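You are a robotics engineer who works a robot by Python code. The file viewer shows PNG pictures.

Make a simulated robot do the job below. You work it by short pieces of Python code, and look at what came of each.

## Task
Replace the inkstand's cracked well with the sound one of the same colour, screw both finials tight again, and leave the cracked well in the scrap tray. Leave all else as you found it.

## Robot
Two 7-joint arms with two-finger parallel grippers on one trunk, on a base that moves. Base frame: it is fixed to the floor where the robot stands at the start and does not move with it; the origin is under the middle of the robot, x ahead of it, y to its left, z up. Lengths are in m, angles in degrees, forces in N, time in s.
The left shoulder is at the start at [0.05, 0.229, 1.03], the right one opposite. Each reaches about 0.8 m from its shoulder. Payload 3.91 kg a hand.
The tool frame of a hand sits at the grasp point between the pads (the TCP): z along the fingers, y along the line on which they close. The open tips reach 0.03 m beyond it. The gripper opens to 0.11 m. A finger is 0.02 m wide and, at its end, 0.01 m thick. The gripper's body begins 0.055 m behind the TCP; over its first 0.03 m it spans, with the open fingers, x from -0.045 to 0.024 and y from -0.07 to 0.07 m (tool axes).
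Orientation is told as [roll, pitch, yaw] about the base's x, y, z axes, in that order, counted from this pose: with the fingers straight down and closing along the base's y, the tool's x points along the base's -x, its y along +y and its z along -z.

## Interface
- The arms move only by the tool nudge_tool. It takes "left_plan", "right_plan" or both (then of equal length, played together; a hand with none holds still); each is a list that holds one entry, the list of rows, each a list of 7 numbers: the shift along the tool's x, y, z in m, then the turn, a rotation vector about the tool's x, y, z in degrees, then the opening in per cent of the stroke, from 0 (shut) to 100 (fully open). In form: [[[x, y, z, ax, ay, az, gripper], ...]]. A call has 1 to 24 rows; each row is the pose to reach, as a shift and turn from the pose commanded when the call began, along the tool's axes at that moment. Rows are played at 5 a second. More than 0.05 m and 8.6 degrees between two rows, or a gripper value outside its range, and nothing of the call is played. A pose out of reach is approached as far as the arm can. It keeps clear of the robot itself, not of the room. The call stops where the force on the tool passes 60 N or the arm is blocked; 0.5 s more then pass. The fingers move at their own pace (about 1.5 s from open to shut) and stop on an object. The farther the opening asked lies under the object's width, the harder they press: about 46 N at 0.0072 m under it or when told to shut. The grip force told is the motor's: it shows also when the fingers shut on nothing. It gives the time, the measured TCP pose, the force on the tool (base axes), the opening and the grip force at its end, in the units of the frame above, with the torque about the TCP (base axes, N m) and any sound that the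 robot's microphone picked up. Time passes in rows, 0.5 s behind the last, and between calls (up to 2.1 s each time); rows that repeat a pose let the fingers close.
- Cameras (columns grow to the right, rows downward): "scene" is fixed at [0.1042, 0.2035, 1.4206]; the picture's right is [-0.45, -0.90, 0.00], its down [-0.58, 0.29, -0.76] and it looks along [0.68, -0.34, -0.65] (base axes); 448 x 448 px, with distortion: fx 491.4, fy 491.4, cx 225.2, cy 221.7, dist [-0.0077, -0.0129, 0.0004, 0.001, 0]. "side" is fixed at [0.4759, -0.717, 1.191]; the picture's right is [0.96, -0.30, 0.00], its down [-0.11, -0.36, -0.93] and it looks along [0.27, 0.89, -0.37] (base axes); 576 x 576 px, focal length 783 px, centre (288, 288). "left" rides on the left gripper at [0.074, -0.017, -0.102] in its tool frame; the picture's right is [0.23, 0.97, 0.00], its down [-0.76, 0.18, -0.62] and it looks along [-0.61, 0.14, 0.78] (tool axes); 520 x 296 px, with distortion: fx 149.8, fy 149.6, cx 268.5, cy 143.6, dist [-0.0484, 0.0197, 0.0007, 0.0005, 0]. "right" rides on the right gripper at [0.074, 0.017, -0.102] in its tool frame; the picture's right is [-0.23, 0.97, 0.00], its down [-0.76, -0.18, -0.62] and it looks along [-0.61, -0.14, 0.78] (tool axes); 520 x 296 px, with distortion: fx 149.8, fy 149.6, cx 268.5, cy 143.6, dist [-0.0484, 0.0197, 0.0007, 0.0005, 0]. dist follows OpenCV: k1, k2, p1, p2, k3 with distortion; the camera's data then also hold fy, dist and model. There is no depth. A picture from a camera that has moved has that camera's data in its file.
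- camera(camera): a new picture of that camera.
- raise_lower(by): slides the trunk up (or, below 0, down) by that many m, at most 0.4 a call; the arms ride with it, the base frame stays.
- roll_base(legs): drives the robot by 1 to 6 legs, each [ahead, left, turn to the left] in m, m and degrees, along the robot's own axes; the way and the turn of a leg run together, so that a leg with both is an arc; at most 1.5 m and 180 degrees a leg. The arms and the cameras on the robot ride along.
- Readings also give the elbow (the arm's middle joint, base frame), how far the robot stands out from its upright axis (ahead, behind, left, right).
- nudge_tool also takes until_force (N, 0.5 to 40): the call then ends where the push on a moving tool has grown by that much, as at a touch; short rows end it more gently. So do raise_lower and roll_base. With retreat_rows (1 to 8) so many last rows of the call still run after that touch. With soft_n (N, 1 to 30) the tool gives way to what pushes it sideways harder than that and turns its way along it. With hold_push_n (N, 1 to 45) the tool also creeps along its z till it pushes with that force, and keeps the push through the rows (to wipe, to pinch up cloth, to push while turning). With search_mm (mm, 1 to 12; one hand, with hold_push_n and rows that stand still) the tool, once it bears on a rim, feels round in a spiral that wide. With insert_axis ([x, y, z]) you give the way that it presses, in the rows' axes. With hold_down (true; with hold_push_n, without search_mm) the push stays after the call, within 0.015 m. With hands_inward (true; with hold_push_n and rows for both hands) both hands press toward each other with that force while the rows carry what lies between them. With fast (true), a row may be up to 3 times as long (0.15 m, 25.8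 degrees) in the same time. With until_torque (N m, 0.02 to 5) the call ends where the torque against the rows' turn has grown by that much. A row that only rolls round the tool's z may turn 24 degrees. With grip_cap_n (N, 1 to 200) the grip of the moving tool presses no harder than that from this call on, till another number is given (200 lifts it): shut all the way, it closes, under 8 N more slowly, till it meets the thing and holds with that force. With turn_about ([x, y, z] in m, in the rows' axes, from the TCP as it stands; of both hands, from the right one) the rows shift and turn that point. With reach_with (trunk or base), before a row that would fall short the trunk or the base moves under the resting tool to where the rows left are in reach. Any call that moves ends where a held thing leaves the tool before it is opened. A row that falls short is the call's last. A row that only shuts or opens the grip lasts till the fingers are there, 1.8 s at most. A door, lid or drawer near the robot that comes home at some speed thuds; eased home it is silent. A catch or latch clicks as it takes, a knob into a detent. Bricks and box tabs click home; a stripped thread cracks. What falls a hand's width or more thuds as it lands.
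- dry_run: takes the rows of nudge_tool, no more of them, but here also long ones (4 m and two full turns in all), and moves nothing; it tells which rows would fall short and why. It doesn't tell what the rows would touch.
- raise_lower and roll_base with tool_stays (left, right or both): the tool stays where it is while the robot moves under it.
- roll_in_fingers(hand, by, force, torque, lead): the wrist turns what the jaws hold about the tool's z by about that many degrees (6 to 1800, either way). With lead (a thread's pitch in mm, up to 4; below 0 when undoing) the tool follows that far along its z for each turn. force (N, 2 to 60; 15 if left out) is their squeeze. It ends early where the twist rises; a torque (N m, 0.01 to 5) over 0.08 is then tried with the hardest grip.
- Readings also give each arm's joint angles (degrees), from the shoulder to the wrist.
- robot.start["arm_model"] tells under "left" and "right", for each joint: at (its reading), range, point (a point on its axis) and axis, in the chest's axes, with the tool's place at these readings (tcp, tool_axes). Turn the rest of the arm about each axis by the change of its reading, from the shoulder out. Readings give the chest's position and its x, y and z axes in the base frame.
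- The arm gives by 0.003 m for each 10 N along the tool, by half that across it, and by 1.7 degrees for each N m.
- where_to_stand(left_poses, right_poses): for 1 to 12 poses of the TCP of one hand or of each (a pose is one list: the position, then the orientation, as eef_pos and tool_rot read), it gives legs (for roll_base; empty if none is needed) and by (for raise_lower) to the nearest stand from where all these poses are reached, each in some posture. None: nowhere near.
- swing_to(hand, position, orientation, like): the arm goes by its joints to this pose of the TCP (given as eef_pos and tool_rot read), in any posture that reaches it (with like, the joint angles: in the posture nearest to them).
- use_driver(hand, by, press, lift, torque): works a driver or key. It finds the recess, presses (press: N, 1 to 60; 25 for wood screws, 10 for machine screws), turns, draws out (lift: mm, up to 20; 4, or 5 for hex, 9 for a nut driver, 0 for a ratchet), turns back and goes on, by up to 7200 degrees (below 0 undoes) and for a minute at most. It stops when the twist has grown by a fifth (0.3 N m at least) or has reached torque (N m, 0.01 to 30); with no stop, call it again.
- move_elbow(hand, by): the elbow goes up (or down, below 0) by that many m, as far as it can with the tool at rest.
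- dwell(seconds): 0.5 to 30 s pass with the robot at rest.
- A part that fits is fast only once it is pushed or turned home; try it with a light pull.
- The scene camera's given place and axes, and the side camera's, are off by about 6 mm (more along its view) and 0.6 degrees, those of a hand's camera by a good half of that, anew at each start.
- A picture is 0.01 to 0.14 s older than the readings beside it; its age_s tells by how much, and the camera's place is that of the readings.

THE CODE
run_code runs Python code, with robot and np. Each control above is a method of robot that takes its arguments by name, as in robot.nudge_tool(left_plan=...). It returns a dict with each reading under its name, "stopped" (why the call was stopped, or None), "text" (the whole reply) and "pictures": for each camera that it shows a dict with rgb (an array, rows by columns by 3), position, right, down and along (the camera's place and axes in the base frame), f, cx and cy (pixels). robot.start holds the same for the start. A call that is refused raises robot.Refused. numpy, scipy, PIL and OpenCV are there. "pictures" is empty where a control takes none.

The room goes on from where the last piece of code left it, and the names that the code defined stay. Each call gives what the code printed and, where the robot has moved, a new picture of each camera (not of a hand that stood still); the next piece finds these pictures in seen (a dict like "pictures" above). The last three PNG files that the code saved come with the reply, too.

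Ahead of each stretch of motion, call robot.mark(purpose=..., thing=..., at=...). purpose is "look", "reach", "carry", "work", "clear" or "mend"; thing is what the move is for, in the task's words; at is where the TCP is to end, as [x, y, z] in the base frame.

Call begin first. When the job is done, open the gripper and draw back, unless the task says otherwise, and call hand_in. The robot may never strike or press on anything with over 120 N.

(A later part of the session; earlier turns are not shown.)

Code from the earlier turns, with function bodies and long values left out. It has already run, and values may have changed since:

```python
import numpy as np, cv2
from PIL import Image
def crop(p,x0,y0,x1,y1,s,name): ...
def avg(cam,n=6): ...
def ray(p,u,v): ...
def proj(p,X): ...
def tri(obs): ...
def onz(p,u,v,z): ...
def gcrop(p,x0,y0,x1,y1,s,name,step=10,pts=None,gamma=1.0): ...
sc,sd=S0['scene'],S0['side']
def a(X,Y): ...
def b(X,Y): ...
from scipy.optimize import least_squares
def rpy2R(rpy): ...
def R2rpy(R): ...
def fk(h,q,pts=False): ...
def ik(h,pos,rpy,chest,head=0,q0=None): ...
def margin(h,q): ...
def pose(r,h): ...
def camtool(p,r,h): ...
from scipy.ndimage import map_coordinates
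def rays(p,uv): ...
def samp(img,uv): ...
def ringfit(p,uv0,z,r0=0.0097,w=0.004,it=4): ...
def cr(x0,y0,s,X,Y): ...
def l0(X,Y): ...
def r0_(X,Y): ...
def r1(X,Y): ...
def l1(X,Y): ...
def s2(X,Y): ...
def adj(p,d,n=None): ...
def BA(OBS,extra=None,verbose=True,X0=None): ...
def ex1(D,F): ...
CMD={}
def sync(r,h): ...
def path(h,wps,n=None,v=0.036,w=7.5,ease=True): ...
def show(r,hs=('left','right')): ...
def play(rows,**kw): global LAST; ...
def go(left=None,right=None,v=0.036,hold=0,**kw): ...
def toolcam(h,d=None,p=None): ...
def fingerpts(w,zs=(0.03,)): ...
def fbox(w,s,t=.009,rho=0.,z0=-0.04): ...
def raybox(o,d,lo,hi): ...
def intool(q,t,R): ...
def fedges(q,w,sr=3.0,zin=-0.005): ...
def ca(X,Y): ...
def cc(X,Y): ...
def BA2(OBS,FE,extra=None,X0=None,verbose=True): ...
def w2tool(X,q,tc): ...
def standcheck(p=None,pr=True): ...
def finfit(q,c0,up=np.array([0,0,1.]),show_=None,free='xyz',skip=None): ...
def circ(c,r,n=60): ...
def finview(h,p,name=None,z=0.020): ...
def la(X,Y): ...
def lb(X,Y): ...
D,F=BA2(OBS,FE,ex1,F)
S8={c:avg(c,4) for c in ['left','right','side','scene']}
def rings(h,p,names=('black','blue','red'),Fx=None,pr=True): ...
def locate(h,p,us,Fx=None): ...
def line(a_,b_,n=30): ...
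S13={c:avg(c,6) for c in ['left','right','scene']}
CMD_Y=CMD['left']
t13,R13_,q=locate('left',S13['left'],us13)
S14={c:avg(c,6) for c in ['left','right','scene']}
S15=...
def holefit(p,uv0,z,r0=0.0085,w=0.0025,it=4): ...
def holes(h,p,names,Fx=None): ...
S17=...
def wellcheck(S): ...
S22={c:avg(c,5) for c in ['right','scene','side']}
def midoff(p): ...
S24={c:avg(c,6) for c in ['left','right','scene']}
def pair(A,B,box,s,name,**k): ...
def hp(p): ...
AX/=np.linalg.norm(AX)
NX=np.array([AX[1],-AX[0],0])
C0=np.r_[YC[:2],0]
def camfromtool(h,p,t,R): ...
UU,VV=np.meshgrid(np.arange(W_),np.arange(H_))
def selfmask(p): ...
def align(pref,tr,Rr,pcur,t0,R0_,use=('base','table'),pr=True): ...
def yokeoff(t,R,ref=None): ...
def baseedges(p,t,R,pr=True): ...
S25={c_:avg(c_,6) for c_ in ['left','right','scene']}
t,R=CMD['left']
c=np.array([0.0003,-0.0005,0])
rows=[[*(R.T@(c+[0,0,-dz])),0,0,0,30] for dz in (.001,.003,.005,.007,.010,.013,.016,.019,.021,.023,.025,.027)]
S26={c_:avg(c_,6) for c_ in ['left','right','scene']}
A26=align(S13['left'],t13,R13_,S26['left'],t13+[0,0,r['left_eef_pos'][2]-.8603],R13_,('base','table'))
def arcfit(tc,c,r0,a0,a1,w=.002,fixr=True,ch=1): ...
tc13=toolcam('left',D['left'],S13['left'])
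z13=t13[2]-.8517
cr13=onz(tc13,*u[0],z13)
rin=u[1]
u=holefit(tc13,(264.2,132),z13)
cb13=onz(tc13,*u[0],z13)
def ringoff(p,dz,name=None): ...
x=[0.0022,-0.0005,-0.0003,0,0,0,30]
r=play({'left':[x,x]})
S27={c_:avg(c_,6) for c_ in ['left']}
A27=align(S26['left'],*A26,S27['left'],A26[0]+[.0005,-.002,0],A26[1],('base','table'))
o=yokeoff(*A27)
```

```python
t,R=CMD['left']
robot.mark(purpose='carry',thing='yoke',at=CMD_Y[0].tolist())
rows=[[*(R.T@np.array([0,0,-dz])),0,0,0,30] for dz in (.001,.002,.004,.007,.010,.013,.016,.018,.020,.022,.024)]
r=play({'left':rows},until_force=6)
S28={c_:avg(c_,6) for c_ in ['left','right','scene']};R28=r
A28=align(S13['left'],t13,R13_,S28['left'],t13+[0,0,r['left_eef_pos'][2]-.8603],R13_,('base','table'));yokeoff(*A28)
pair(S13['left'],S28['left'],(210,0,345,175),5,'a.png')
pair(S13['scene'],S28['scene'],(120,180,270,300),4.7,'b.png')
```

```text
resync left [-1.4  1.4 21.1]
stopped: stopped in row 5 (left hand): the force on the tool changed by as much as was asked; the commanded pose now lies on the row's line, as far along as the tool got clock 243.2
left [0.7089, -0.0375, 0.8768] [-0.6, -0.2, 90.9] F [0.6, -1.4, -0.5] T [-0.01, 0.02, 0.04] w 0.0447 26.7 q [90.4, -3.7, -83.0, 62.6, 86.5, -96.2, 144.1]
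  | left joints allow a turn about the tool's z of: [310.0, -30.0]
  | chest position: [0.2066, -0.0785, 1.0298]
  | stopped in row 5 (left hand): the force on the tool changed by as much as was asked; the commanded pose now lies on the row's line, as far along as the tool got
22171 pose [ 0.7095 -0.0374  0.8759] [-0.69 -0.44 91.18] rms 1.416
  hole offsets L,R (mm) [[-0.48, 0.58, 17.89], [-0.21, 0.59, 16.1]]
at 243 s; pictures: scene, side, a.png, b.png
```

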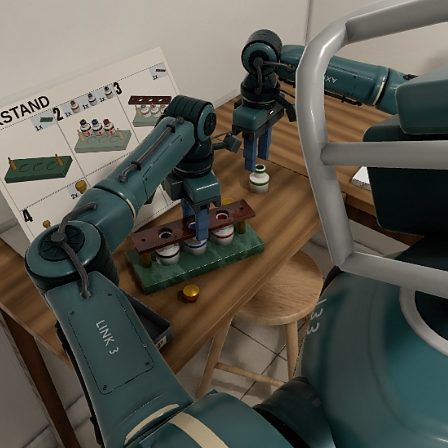

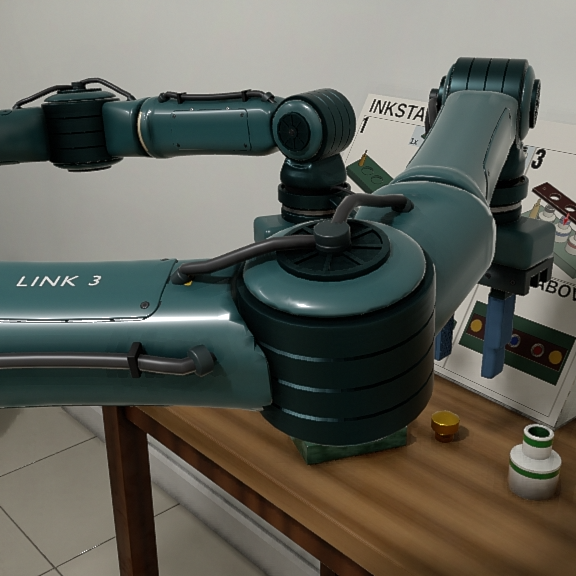

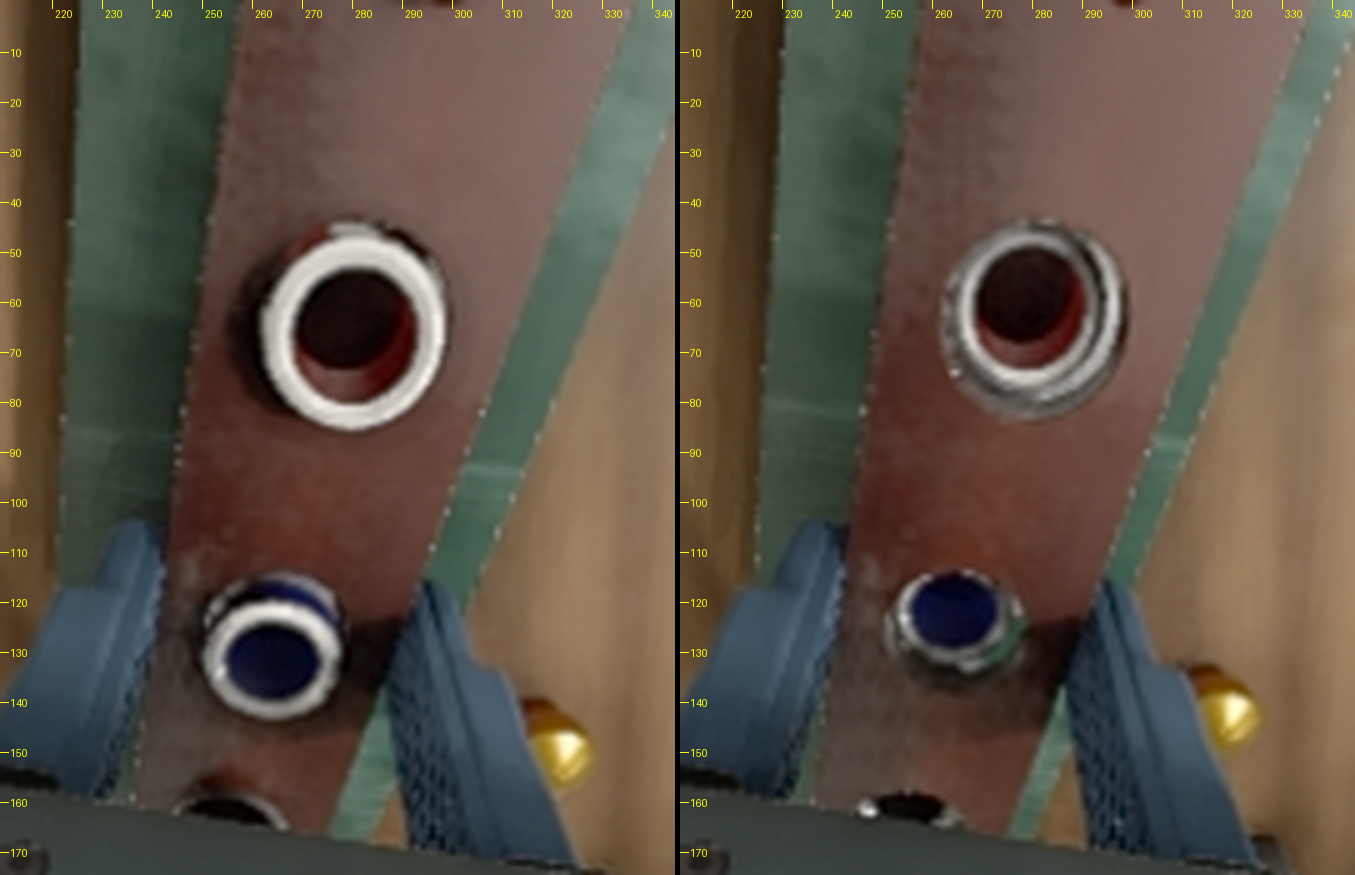

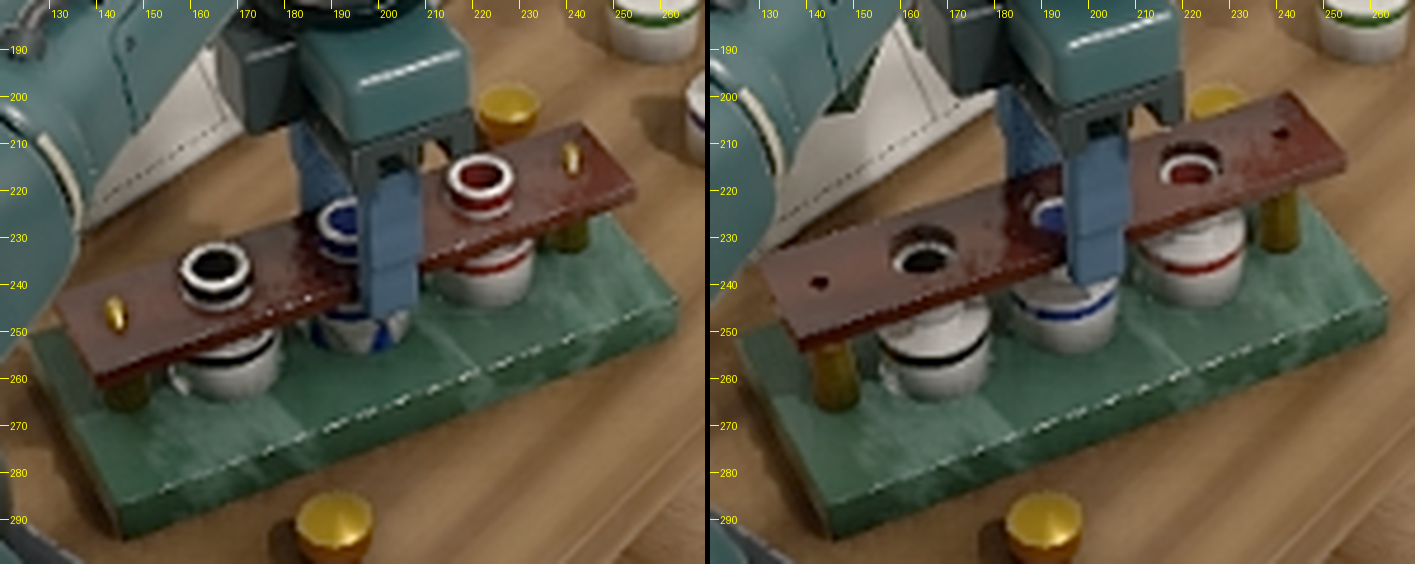

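```python
ringoff(S28['left'],.0165,'a.png');ringoff(S28['left'],.0175)
def blob(p,u0,rad=3.5):
    g=p['rgb'].astype(float).sum(2);u=np.array(u0,float)
    for i in range(4):
        yy,xx=np.mgrid[-rad:rad+.01:.25,-rad:rad+.01:.25];U=np.c_[xx.ravel(),yy.ravel()];U=U[np.hypot(*U.T)<=rad];v=samp(g,U+u)
        w=np.clip(np.median(v)-.35*(np.median(v)-v.min())-v,0,None);u=u+(w@U)/w.sum()
    return u
for nm,S,dz in [('14',S14,.028),('24',S24,.028),('25',S25,.021),('26',S26,.0177),('28',S28,.017)]:
    q=adj(S['scene'],D['scene']);o=[]
    for k in('finL','finR'):
        P=np.r_[F[k][:2],.842+dz];u=blob(S['scene'],proj(q,P)[0]);o.append((u-proj(q,P)[0]).round(2));o.append(((onz(q,*u,P[2])-P)[:2]*1000).round(1))
    print(nm,o)
for S in (S13,S28):
    print(baseedges(S['left'],*( (t13,R13_) if S is S13 else A28)))
_=standcheck(S15['scene']);_=standcheck(S28['scene'])
gcrop(S28['right'],320,20,520,130,6,'b.png',gamma=.7)
pair(S13['scene'],S28['scene'],(125,215,185,275),11,'c.png')
```

```text
red [ 0.76 -0.09 16.5 ] 0.09 blue [ 0.73 -0.53 16.5 ] 0.1
red [ 0.53 -0.02 17.5 ] 0.09 blue [ 0.06 -0.43 17.5 ] 0.09
14 [array([ 0.45, -0.64]), array([ 1.2, -1.2]), array([ 0.35, -0.08]), array([-0.1, -0.7])]
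24 [array([-0.13, -1.61]), array([ 3.9, -1.1]), array([-0.3 , -0.16]), array([0.7, 0.3])]
25 [array([-0.65, -0.61]), array([1.9, 0.5]), array([-0.5 ,  0.34]), array([-0.5,  1.3])]
26 [array([-0.9, -0.1]), array([0.9, 1.3]), array([-0.9 ,  0.47]), array([-0.5,  2.1])]
28 [array([-0.08, -1.03]), array([ 2.5, -0.7]), array([0.02, 0.73]), array([-1.9,  1. ])]
   side 1 44 off at 0: 51.02 mm, slope -0.31 deg, sd 0.18
   side -1 44 off at 0: -48.41 mm, slope 0.32 deg, sd 0.17
{1: array([-0.00544786,  0.05101996]), -1: array([ 0.0056105 , -0.04841461])}
   side 1 44 off at 0: 51.15 mm, slope -0.19 deg, sd 0.15
   side -1 47 off at 0: -48.59 mm, slope 0.12 deg, sd 0.18
{1: array([-0.00329369,  0.05114603]), -1: array([ 0.00209206, -0.04859316])}
black [ 0. -0.  0.] 0.18
blue [0.1 0.1 0. ] 0.51
red [-0.2  0.1  0. ] 0.21
black [ 0.6 -0.3  0. ] 0.99
blue [ 2.2 -2.3  0. ] 1.74
red [ 0.1 -0.1  0. ] 1.04
at 243 s; pictures: a.png, b.png, c.png
```

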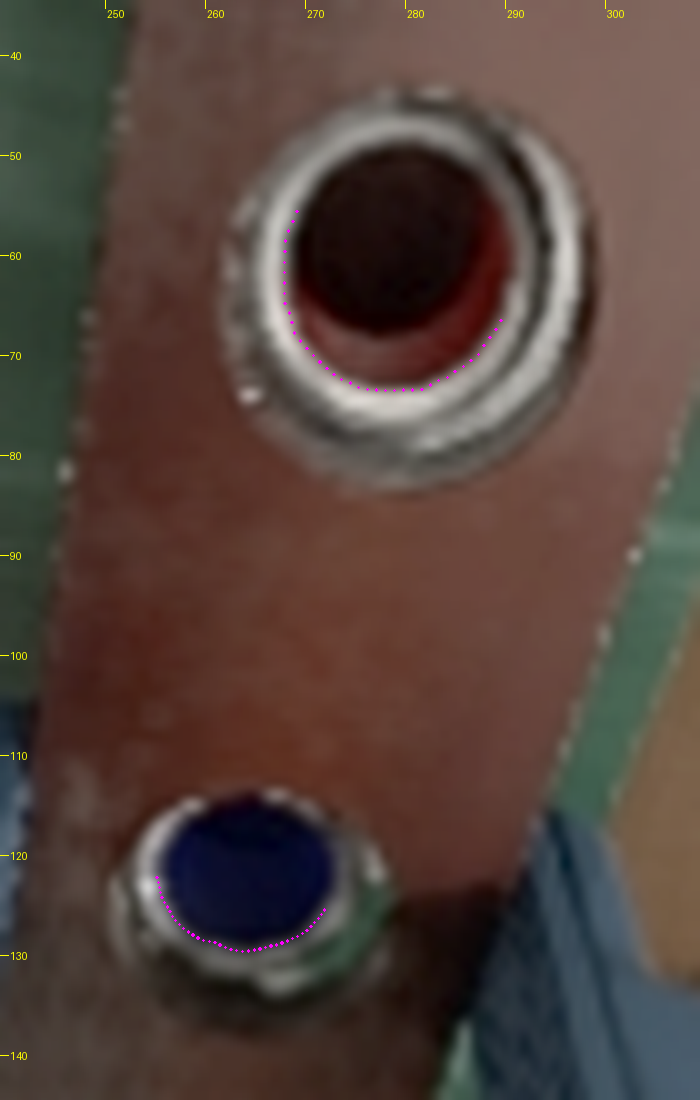

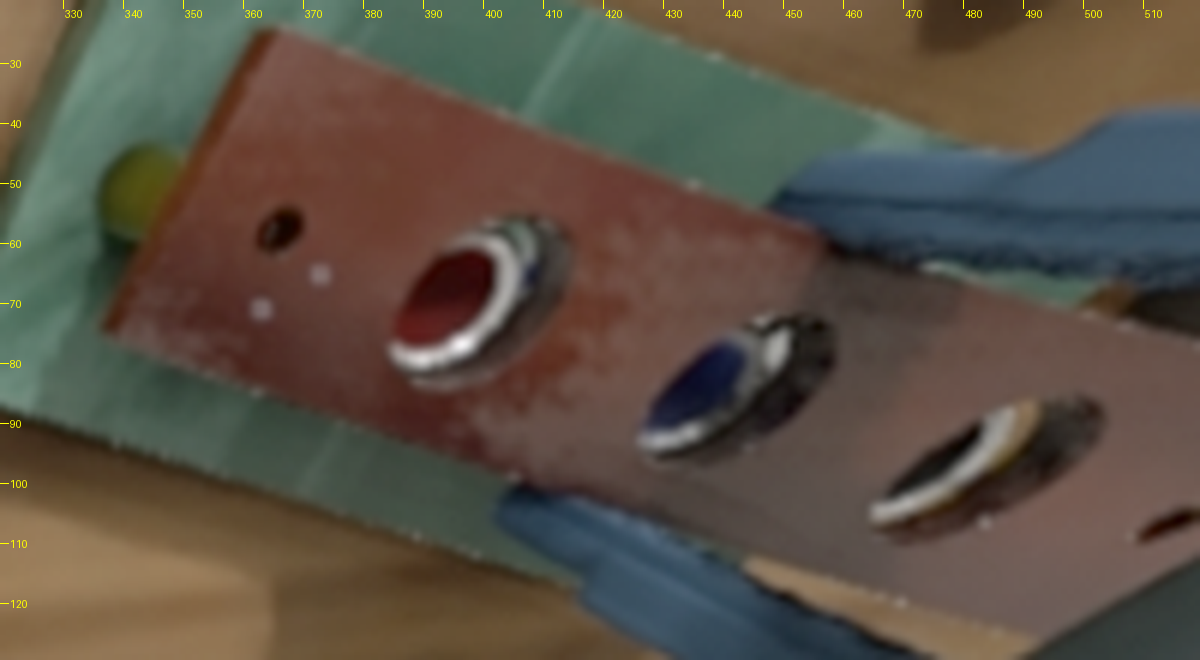

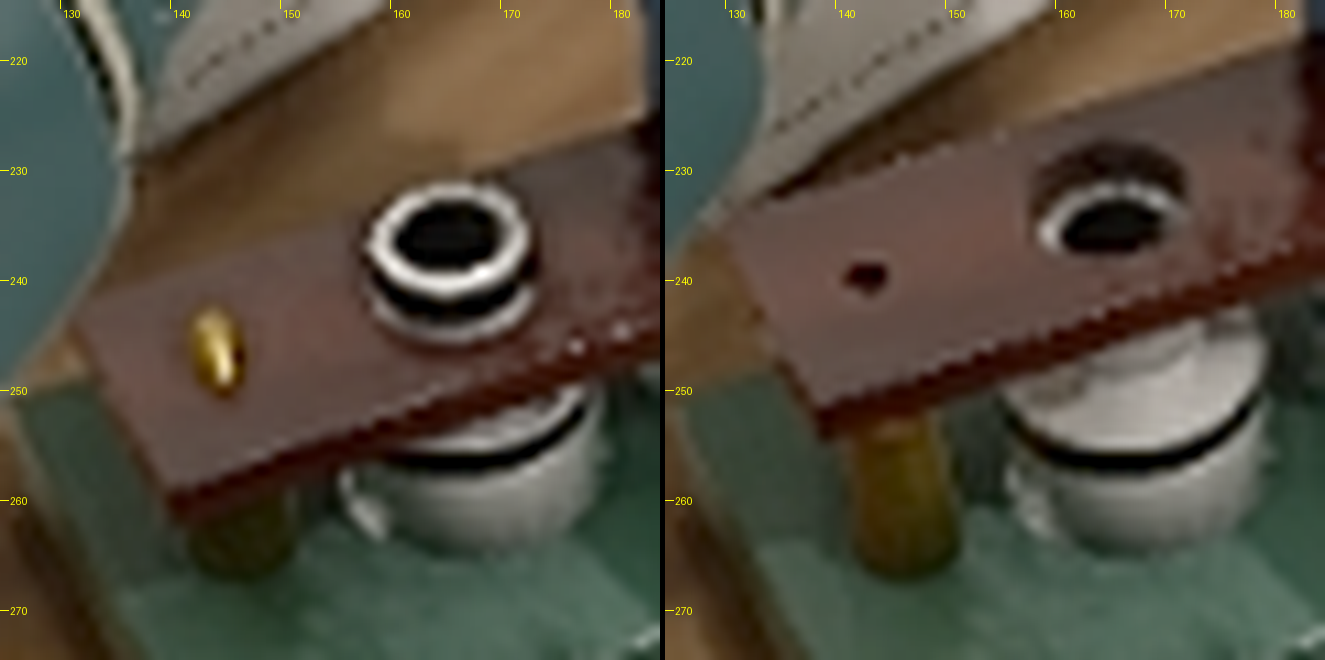

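```python
for nm,S,dz in [('26',S26,.0177),('27',S27,.018),('28',S28,.0165)]:
    tc=toolcam('left',D['left'],S['left']);u=holefit(tc,proj(tc,cr13+[0,0,dz])[0],z13+dz,w=.0018);print(nm,((onz(tc,*u[0],z13+dz)-cr13)*1000).round(2),u[1:])
# register the right camera: S13 (seated) against S28, using the still scene
def regright(pref,qref,pcur):
    uv=np.c_[UU.ravel(),VV.ravel()].astype(float);d=rays(qref,uv);o=qref['position']
    X=o+d*((.8013-o[2])/d[:,2])[:,None];s_=(X-C0)@AX;n_=(X-C0)@NX
    Xy=o+d*((.85-o[2])/d[:,2])[:,None];yk=(np.abs((Xy-C0)@AX)<.135)&(np.abs((Xy-C0)@NX)<.04)
    ok=(uv[:,1]>3)&(uv[:,1]<150)&(uv[:,0]>3)&(uv[:,0]<460)&(d[:,2]<-.3)&~yk&~((uv[:,1]>98)&(uv[:,0]>205))
    mb=ok&(np.abs(s_)<.12)&(np.abs(n_)<.053);Xt=o+d*((.780-o[2])/d[:,2])[:,None];mt=ok&~mb&(uv[:,0]>110)&((uv[:,0]<215)|(uv[:,0]>280))&(Xt[:,1]<-.1)
    Xs=np.vstack([X[mb],Xt[mt]]);U0=np.vstack([uv[mb],uv[mt]]).astype(int);Hr,Hc=hp(pref),hp(pcur);vr=Hr[U0[:,1],U0[:,0]]
    q0=adj(pcur,D['right'])
    def Q(x): return adj(q0,np.zeros(6),np.r_[x[:3]*1e-3,x[3:]*2e-3])
    def f(x):
        u=proj(Q(x),Xs);v=np.stack([map_coordinates(Hc[...,c],[u[:,1],u[:,0]],order=1,mode='nearest') for c in range(3)],1);return np.r_[((v-vr)/.06).ravel(),x*.3]
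    s=least_squares(f,np.zeros(6),loss='soft_l1',f_scale=.5,jac=lambda x:np.stack([(f(x+.1*e)-f(x-.1*e))/.2 for e in np.eye(6)],1));print('reg',s.x.round(2));return Q(s.x)
p=S8['right'];us=rings('right',p);_,_,qr8=locate('right',p,us)
qr28=regright(p,qr8,S28['right']);qr14=dict(qr8);qr14['rgb']=S14['right']['rgb']
for nm,S,qr,dz in [('14',S14,qr14,.028),('24',S24,qr28,.028),('25',S25,qr28,.021),('26',S26,qr28,.0177),('28',S28,qr28,.0165)]:
    qs=adj(S['scene'],D['scene']);P=np.r_[F['finR'][:2],.842+dz]
    X,e=tri([(qs,*blob(S['scene'],proj(qs,P)[0])),(qr,*blob(S['right'],proj(qr,P)[0],6))]);print(nm,'R hole',((X-np.r_[F['finR'][:2],.842])*1000).round(1),np.round(e,4))
def yokeouter(dz):
    return np.vstack([line(F[a_]+[0,0,dz],F[b_]+[0,0,dz],25) for a_,b_ in [('yokeFL','yokeFR'),('yokeFR','yokeBR'),('yokeBR','yokeBL'),('yokeBL','yokeFL')]]+[circ(np.r_[F[k][:2],.842+dz],r_,24) for k,r_ in[('finL',.0035),('finR',.0035),('black',.0131),('blue',.0131),('red',.0131)]])
gcrop(S28['right'],320,20,520,130,6,'a.png',gamma=.7,pts=proj(qr28,yokeouter(.017)))
gcrop(S8['right'],320,20,520,130,6,'b.png',gamma=.7,pts=proj(qr8,yokeouter(0)))
gcrop(S28['scene'],125,190,265,265,8.5,'c.png',gamma=.7,pts=proj(adj(sc,D['scene']),yokeouter(.017)))
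```

```text
26 [ 2.31 -0.45 17.7 ] (np.float64(0.008795594121649337), 6.441104230104471e-05)
27 [-0.43  0.26 18.  ] (np.float64(0.008801334258962052), 8.884872857241015e-05)
28 [ 0.76 -0.09 16.5 ] (np.float64(0.008824975523783384), 7.901532344773794e-05)
black [468.32  97.41] [469.45  96.46] 0.0105 0.00014 [-1.1 -0.1  0. ]
blue [430.84  85.08] [431.55  84.11] 0.0104 0.00011 [-1.  -0.3  0. ]
red [391.39  70.81] [391.83  69.78] 0.0105 0.00011 [-1.  -0.3  0. ]
tool [ 0.787  -0.2036  0.9199] [-0.21 -0.12 29.92] res [-0.08  0.03  0.04  0.    0.05 -0.01]
reg [-0.07  1.15  0.03  0.26  0.75 -0.37]
14 R hole [-1.   0.2 29.2] [0.0004 0.0004]
24 R hole [ 1.5  0.3 27.8] [0.0005 0.0005]
25 R hole [-1.2  1.6 21.7] [0. 0.]
26 R hole [-1.4  2.8 18.8] [0.0001 0.0001]
28 R hole [-1.1  0.9 16.6] [0.0003 0.0003]
at 243 s; pictures: a.png, b.png, c.png
```

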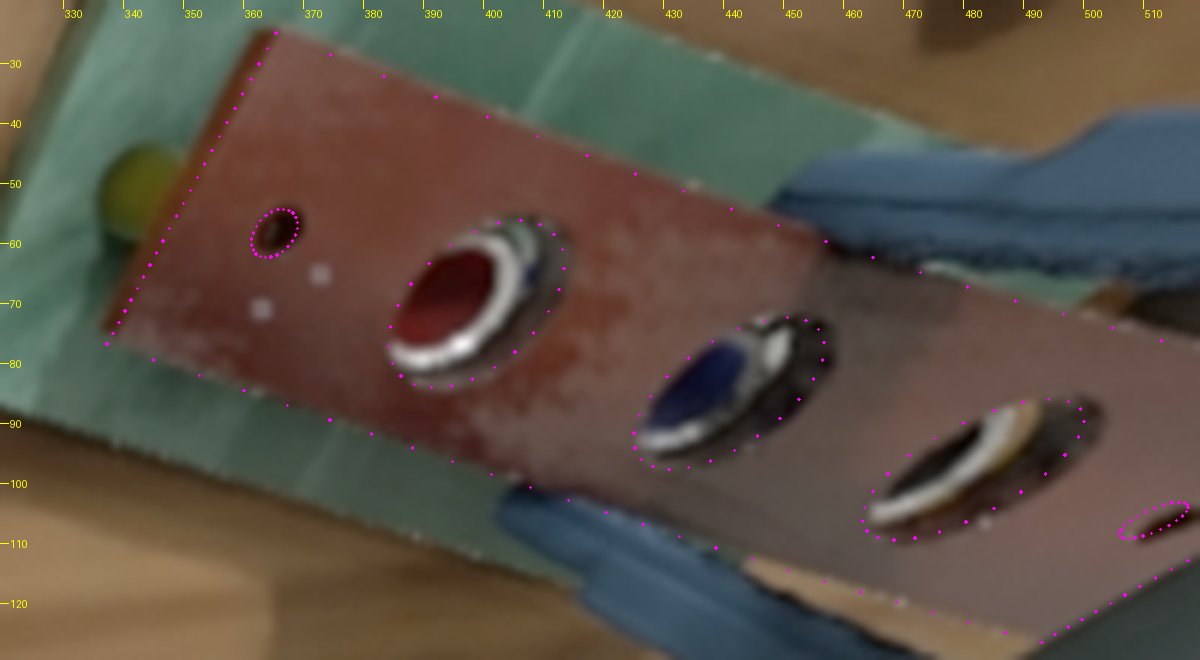

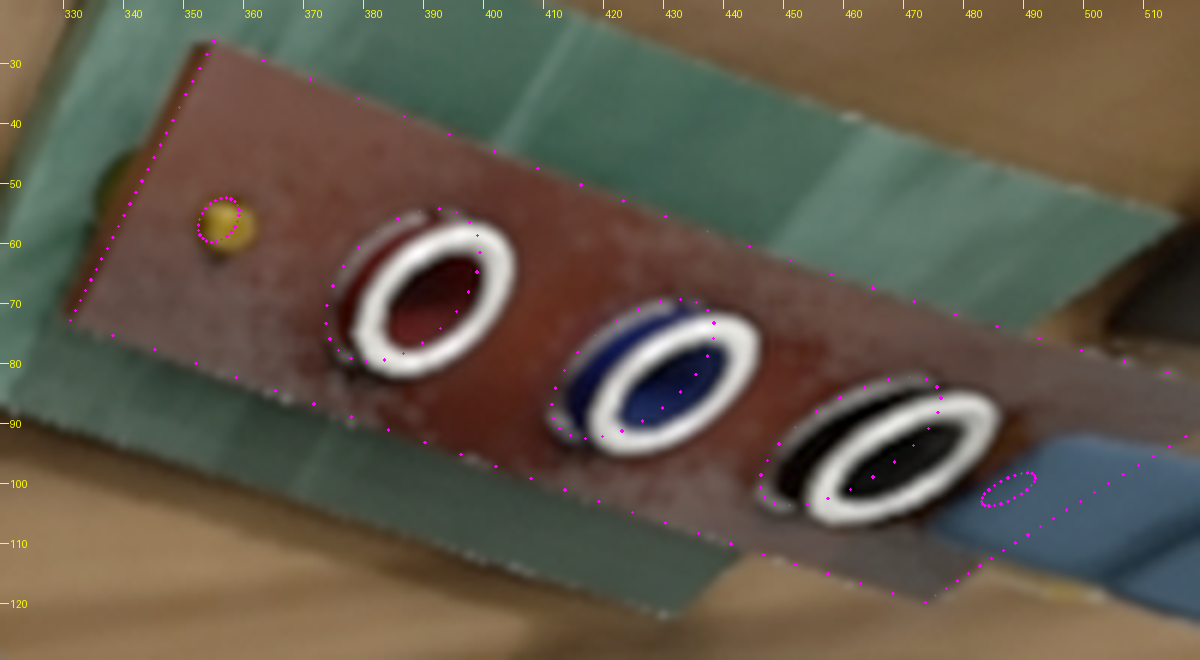

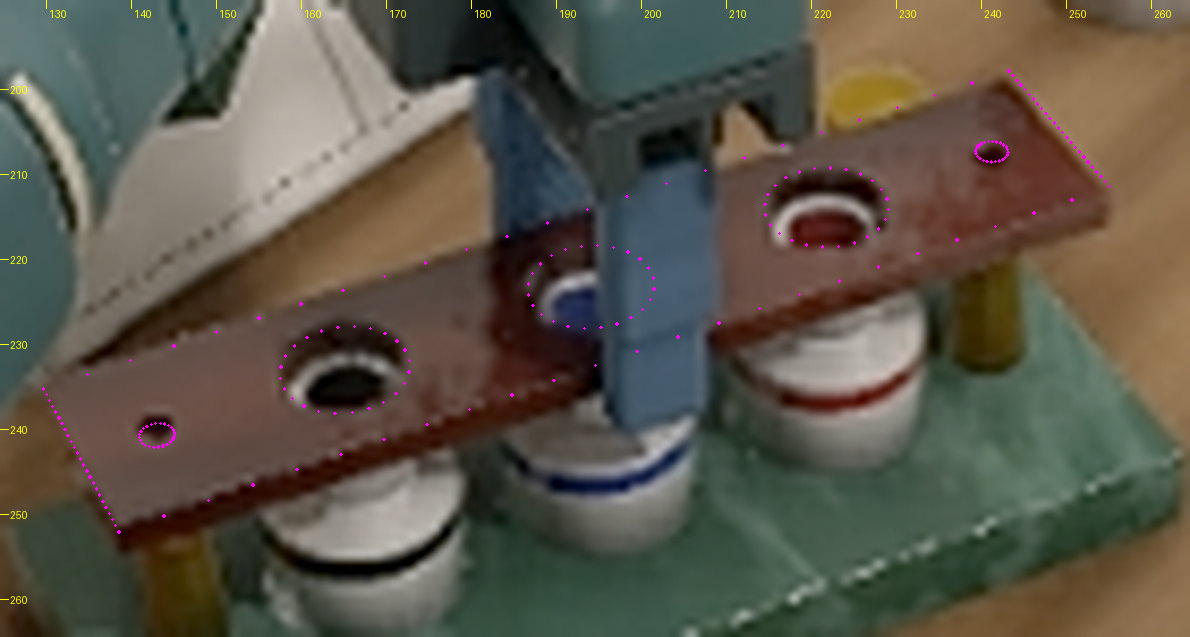

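```python
def edgepts(q,P,Nrm,w=.003,n=25):
    im=q['rgb'].astype(float);out=[];ss=np.linspace(-w,w,n)
    for X,nn in zip(P,Nrm):
        u=proj(q,X+ss[:,None]*nn)
        if u.min()<2 or u[:,0].max()>im.shape[1]-3: out.append(None);continue
        col=np.stack([samp(im[...,c],u) for c in range(3)],1);v=(col[:,0]-col[:,1])/(col.sum(1)+20);gr=-np.gradient(v)
        if v[0]>.05 and v[-1]<-.02:
            wv=np.clip(gr-gr.max()*.5,0,None);out.append(wv@ss/wv.sum())
        else: out.append(None)
    return out
for nm,S,qr,dz in [('8',S8,qr8,0),('13',S13,{**qr8,'rgb':S13['right']['rgb']},0),('14',S14,qr14,.0285),('25',S25,{**qr28,'rgb':S25['right']['rgb']},.021),('26',S26,{**qr28,'rgb':S26['right']['rgb']},.018),('28',S28,qr28,.017)]:
    qs=adj(S['scene'],D['scene'])
    if dz>0 and nm!='14':
        P=np.r_[F['finL'][:2],.842+dz];X,e=tri([(qs,*blob(S['scene'],proj(qs,P)[0])),(qr,*blob(S['right'],proj(qr,P)[0]+[1,.5],6))]);print(nm,'L hole',((X-np.r_[F['finL'][:2],.842])*1000).round(1),np.round(e,4))
    ss=np.linspace(-.105,.1,42)
    for side in(-1,1):
        o=edgepts(qr,[C0+[0,0,.842+dz]+AX*s+NX*side*.0225 for s in ss],[NX*side]*len(ss));k=[i for i,x in enumerate(o) if x is not None]
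        if len(k)>4: print('   ',nm,'side',side,len(k),ss[k][[0,-1]].round(3),'mean',round(np.mean([o[i] for i in k])*1000*side,2),'slope',round(np.degrees(np.polyfit(ss[k],[o[i]*side for i in k],1)[0]),2))
# studs themselves, from the bare stand
qs,qd=adj(S17['scene'],D['scene']),adj(S17['side'],D['side'])
def studs(z): return np.vstack([circ(np.r_[F[k][:2],z_],.0025,12) for k in('finL','finR') for z_ in z])
p=S22['right'];_,_,q22=locate('right',p,holes('right',p,['red','black']))
ims=[gcrop(p,335,110,375,150,14,None,pts=proj(q22,studs([.835,.8525])),gamma=.7),gcrop(p,158,80,198,120,14,None,pts=proj(q22,studs([.835,.8525])),gamma=.7)]
ims+=[gcrop(S17['side'],265,293,305,333,14,None,pts=proj(qd,studs([.835,.8525])),gamma=.7),gcrop(S17['side'],328,368,368,408,14,None,pts=proj(qd,studs([.835,.8525])),gamma=.7)]
im=Image.new('RGB',(1120,1120));[im.paste(x,(560*(i%2),560*(i//2))) for i,x in enumerate(ims)];im.save('a.png')
```

```text
8 side -1 34 [-0.105  0.06 ] mean 0.33 slope 0.14
    8 side 1 33 [-0.105  0.055] mean 1.29 slope -0.09
    13 side -1 32 [-0.105  0.06 ] mean -0.18 slope 0.23
    13 side 1 25 [-0.105  0.03 ] mean 0.41 slope 0.27
    14 side -1 28 [-0.105  0.035] mean -0.53 slope -0.07
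    14 side 1 25 [-0.105  0.015] mean -0.33 slope 0.15
25 L hole [-0.3  1.  23.1] [0. 0.]
    25 side -1 28 [-0.105  0.03 ] mean -0.64 slope 0.2
    25 side 1 27 [-0.105  0.025] mean -0.48 slope 0.37
26 L hole [-0.7  1.7 19.1] [0. 0.]
    26 side -1 28 [-0.105  0.03 ] mean -0.66 slope 0.31
    26 side 1 28 [-0.105  0.035] mean -0.33 slope 0.49
28 L hole [-0.3 -0.2 19.3] [0.0002 0.0002]
    28 side -1 29 [-0.105  0.035] mean -0.34 slope 0.08
    28 side 1 28 [-0.105  0.03 ] mean -0.2 slope 0.22
red [213.78 120.07] [212.65 117.86] 0.0086 0.00011 [-2.2 -1.   0. ]
black [325.82 138.07] [325.08 136.17] 0.0085 0.00014 [-2.  -1.8  0. ]
tool [ 0.7094 -0.036   0.868 ] [-0.04  0.06 25.03] res [ 0.02  0.07  0.01 -0.01]
at 243 s; pictures: a.png
```

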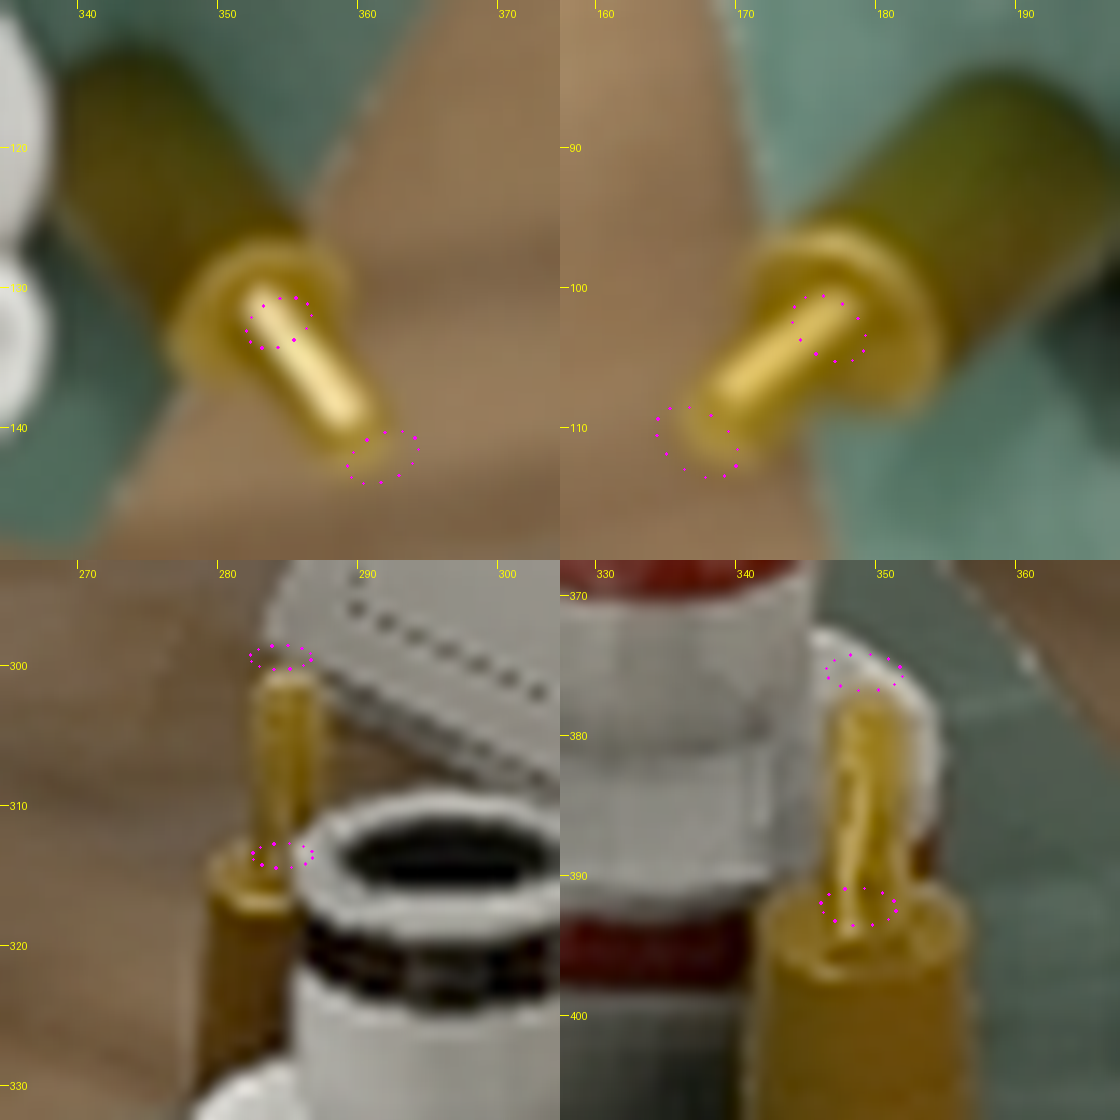

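```python
def yhole(p,c,r0=.0131,w=.0025):
    tc=toolcam('left',D['left'],p);im=p['rgb'].astype(float);g=(im[...,0]-im[...,1])/(im.sum(2)+20);th=np.linspace(0,2*np.pi,60,endpoint=False);c=np.array(c,float);E=np.stack([np.cos(th),np.sin(th),0*th],1)
    for k in range(4):
        rs=np.linspace(r0-w,r0+w,41);U=proj(tc,(c+rs[None,:,None]*E[:,None,:]).reshape(-1,3));v=samp(im.mean(2),U).reshape(60,-1);gr=-np.gradient(v,axis=1)
        wv=np.clip(gr-gr.max(1,keepdims=True)*.6,0,None);rr=(wv*rs).sum(1)/np.maximum(wv.sum(1),1e-9)
        k_=np.cos(th)>.25;pts=proj(tc,c+rr[:,None]*E)
        s=least_squares(lambda x:(E[:,:2]@x[:2]+x[2]-rr)*1000,[0,0,r0],loss='soft_l1',f_scale=.15,x_scale=1e-3);c=c+[*s.x[:2],0];r0=s.x[2]
    return c,r0,pts
zt=z13+.0097
tc=toolcam('left',D['left'],S15['left']);im=S15['left']['rgb'].astype(float).mean(2)
for side in(-1,1):
    o=[]
    for x in np.linspace(.025,.09,30):
        ys=side*np.linspace(.019,.026,36);v=samp(im,proj(tc,np.c_[np.full(36,x),ys,np.full(36,zt)]));gr=np.gradient(v);wv=np.clip(gr-gr.max()*.5,0,None);o.append((x,wv@ys/wv.sum()))
    o=np.array(o);print(side,np.polyfit(o[:,0]-.055,o[:,1],1).round(4))
ims=[]
for S in (S15,S28):
    pts=np.vstack([proj(tc,circ(np.array([x,0,zz]),.0131,40)) for x in(cr13[0],cb13[0]) for zz in(zt,zt+.008)])
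    ims.append(gcrop(S['left'],243,38,303,143,10,None,pts=pts,gamma=.7))
im=Image.new('RGB',(1200,1050));[im.paste(x,(600*i,0)) for i,x in enumerate(ims)];im.save('a.png')
```

```text
-1 [-0.0042 -0.023 ]
1 [0.0009 0.0229]
at 243 s; pictures: a.png
```

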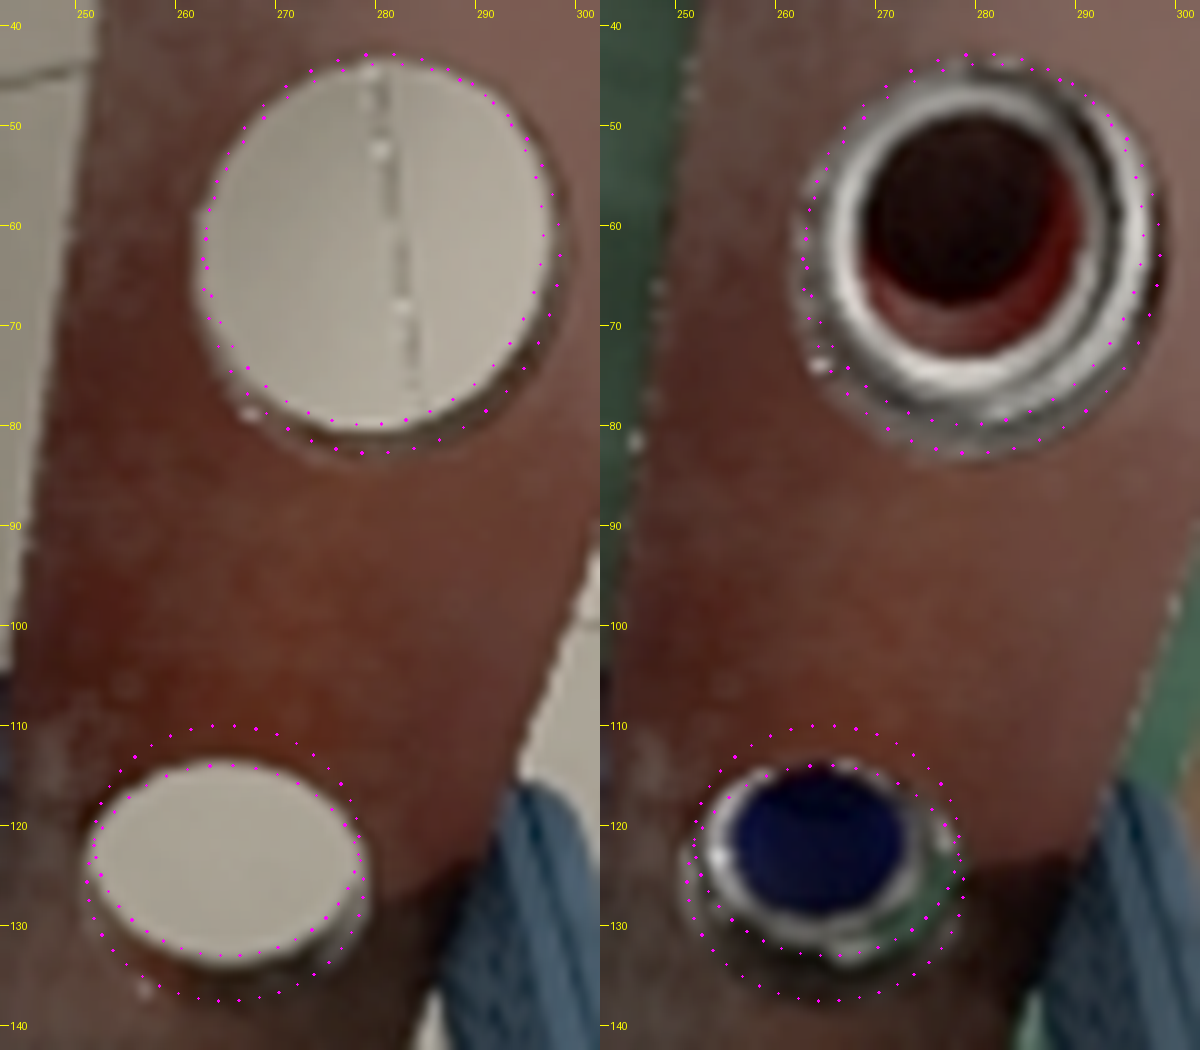

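```python
robot.mark(purpose='mend',thing='yoke',at=(CMD['left'][0]+[0.001,-0.0011,0]).tolist())
x=[0.0011,-0.0010,0.0,0,0,0,30]
r=play({'left':[x,x]})
S29={c_:avg(c_,6) for c_ in ['left','right','scene']};R29=r
def holeoff(S,name=None):
    o=[];qs=adj(S['scene'],D['scene']);qr={**qr28,'rgb':S['right']['rgb']}
    for k in('finL','finR'):
        P=np.r_[F[k][:2],.859];X,e=tri([(qs,*blob(S['scene'],proj(qs,P)[0])),(qr,*blob(S['right'],proj(qr,P)[0]+[1,.5],6))]);o.append((X-np.r_[F[k][:2],.842])*1000)
    print('L,R holes',np.round(o,1).tolist())
    c1,c2=ringoff(S['left'],np.mean(o,0)[2]/1000-.0007,name);print('ring minus hole',((c1+[.0002,-.0006,0])*1000)[:2].round(2),((c2+[.0002,-.0006,0])*1000)[:2].round(2))
holeoff(S28);holeoff(S29,'a.png')
```

```text
dev left [-0.  -0.3  0.3]
stopped: None clock 243.7
left [0.7099, -0.0389, 0.8771] [-0.5, 0.0, 91.0] F [-0.6, -1.2, -0.2] T [-0.03, 0.0, 0.01] w 0.0447 26.7 q [90.3, -4.0, -82.9, 62.0, 86.6, -96.2, 143.7]
  | left joints allow a turn about the tool's z of: [310.0, -30.0]
  | chest position: [0.2066, -0.0784, 1.0299]
L,R holes [[-0.3, -0.2, 19.3], [-1.1, 0.9, 16.6]]
red [ 0.58 -0.03 17.27] 0.09 blue [ 0.22 -0.45 17.27] 0.09
ring minus hole [ 0.78 -0.63] [ 0.42 -1.05]
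L,R holes [[1.0, -1.9, 18.7], [-0.4, -0.8, 16.3]]
red [-1.    0.39 16.77] 0.09 blue [-1.29  0.1  16.77] 0.13
ring minus hole [-0.8  -0.21] [-1.09 -0.5 ]
at 244 s; pictures: scene, side, a.png
```

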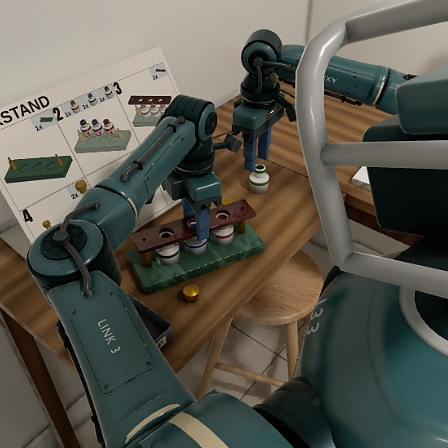

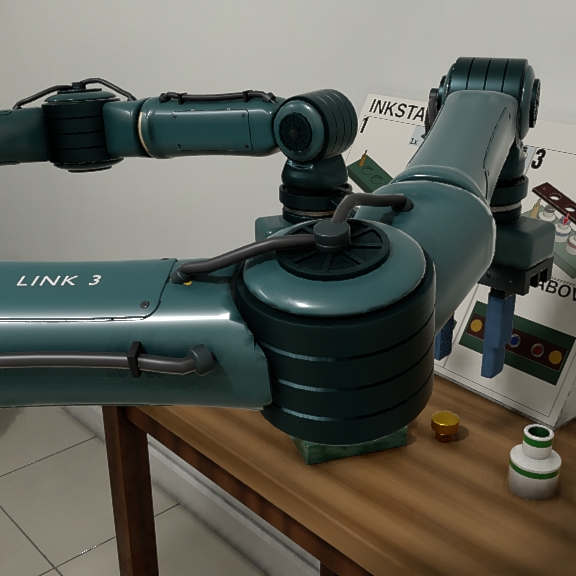

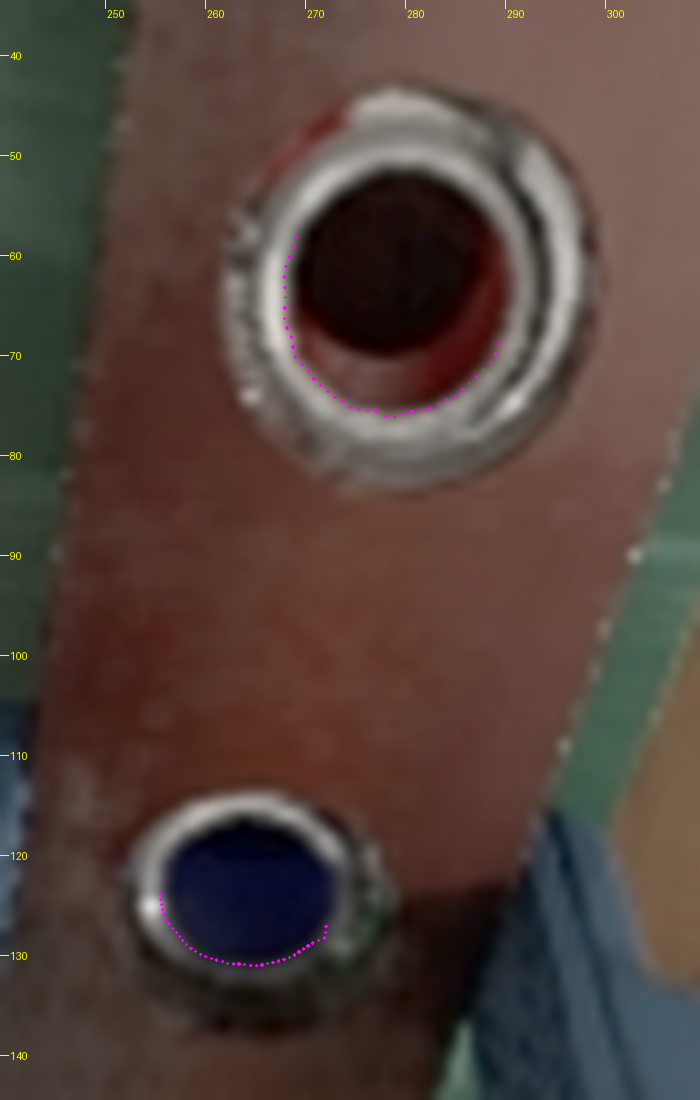

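```python
t,R=CMD['left']
robot.mark(purpose='carry',thing='yoke',at=CMD_Y[0].tolist())
rows=[[*(R.T@np.array([0.0002,0.0004,-dz])),0,0,0,30] for dz in (.001,.002,.004,.007,.010,.013,.016,.018,.020,.022,.024)]
r=play({'left':rows},until_force=6)
S30={c_:avg(c_,6) for c_ in ['left','right','scene']};R30=r
A30=align(S13['left'],t13,R13_,S30['left'],t13+[0,0,r['left_eef_pos'][2]-.8603],R13_,('base','table'));yokeoff(*A30)
pair(S13['left'],S30['left'],(210,0,345,175),5,'a.png')
pair(S13['scene'],S30['scene'],(120,180,270,300),4.7,'b.png')
```

```text
resync left [ 1.6 -0.4  6.4]
stopped: stopped in row 11 (left hand): the force on the tool changed by as much as was asked; the commanded pose now lies on the row's line, as far along as the tool got clock 246.5
left [0.7117, -0.0386, 0.8592] [-0.3, 0.3, 91.0] F [-0.7, 0.6, 0.1] T [-0.06, -0.02, 0.06] w 0.0447 27.1 q [88.5, -3.9, -83.4, 62.0, 85.4, -94.8, 143.6]
  | left joints allow a turn about the tool's z of: [310.0, -30.0]
  | chest position: [0.2065, -0.0784, 1.0299]
  | stopped in row 11 (left hand): the force on the tool changed by as much as was asked; the commanded pose now lies on the row's line, as far along as the tool got
22951 pose [ 0.7114 -0.038   0.859 ] [-0.3   0.39 91.06] rms 0.361
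  hole offsets L,R (mm) [[1.42, -0.32, -0.45], [1.29, -0.32, 0.53]]
at 246 s; pictures: scene, left, side, a.png, b.png
```

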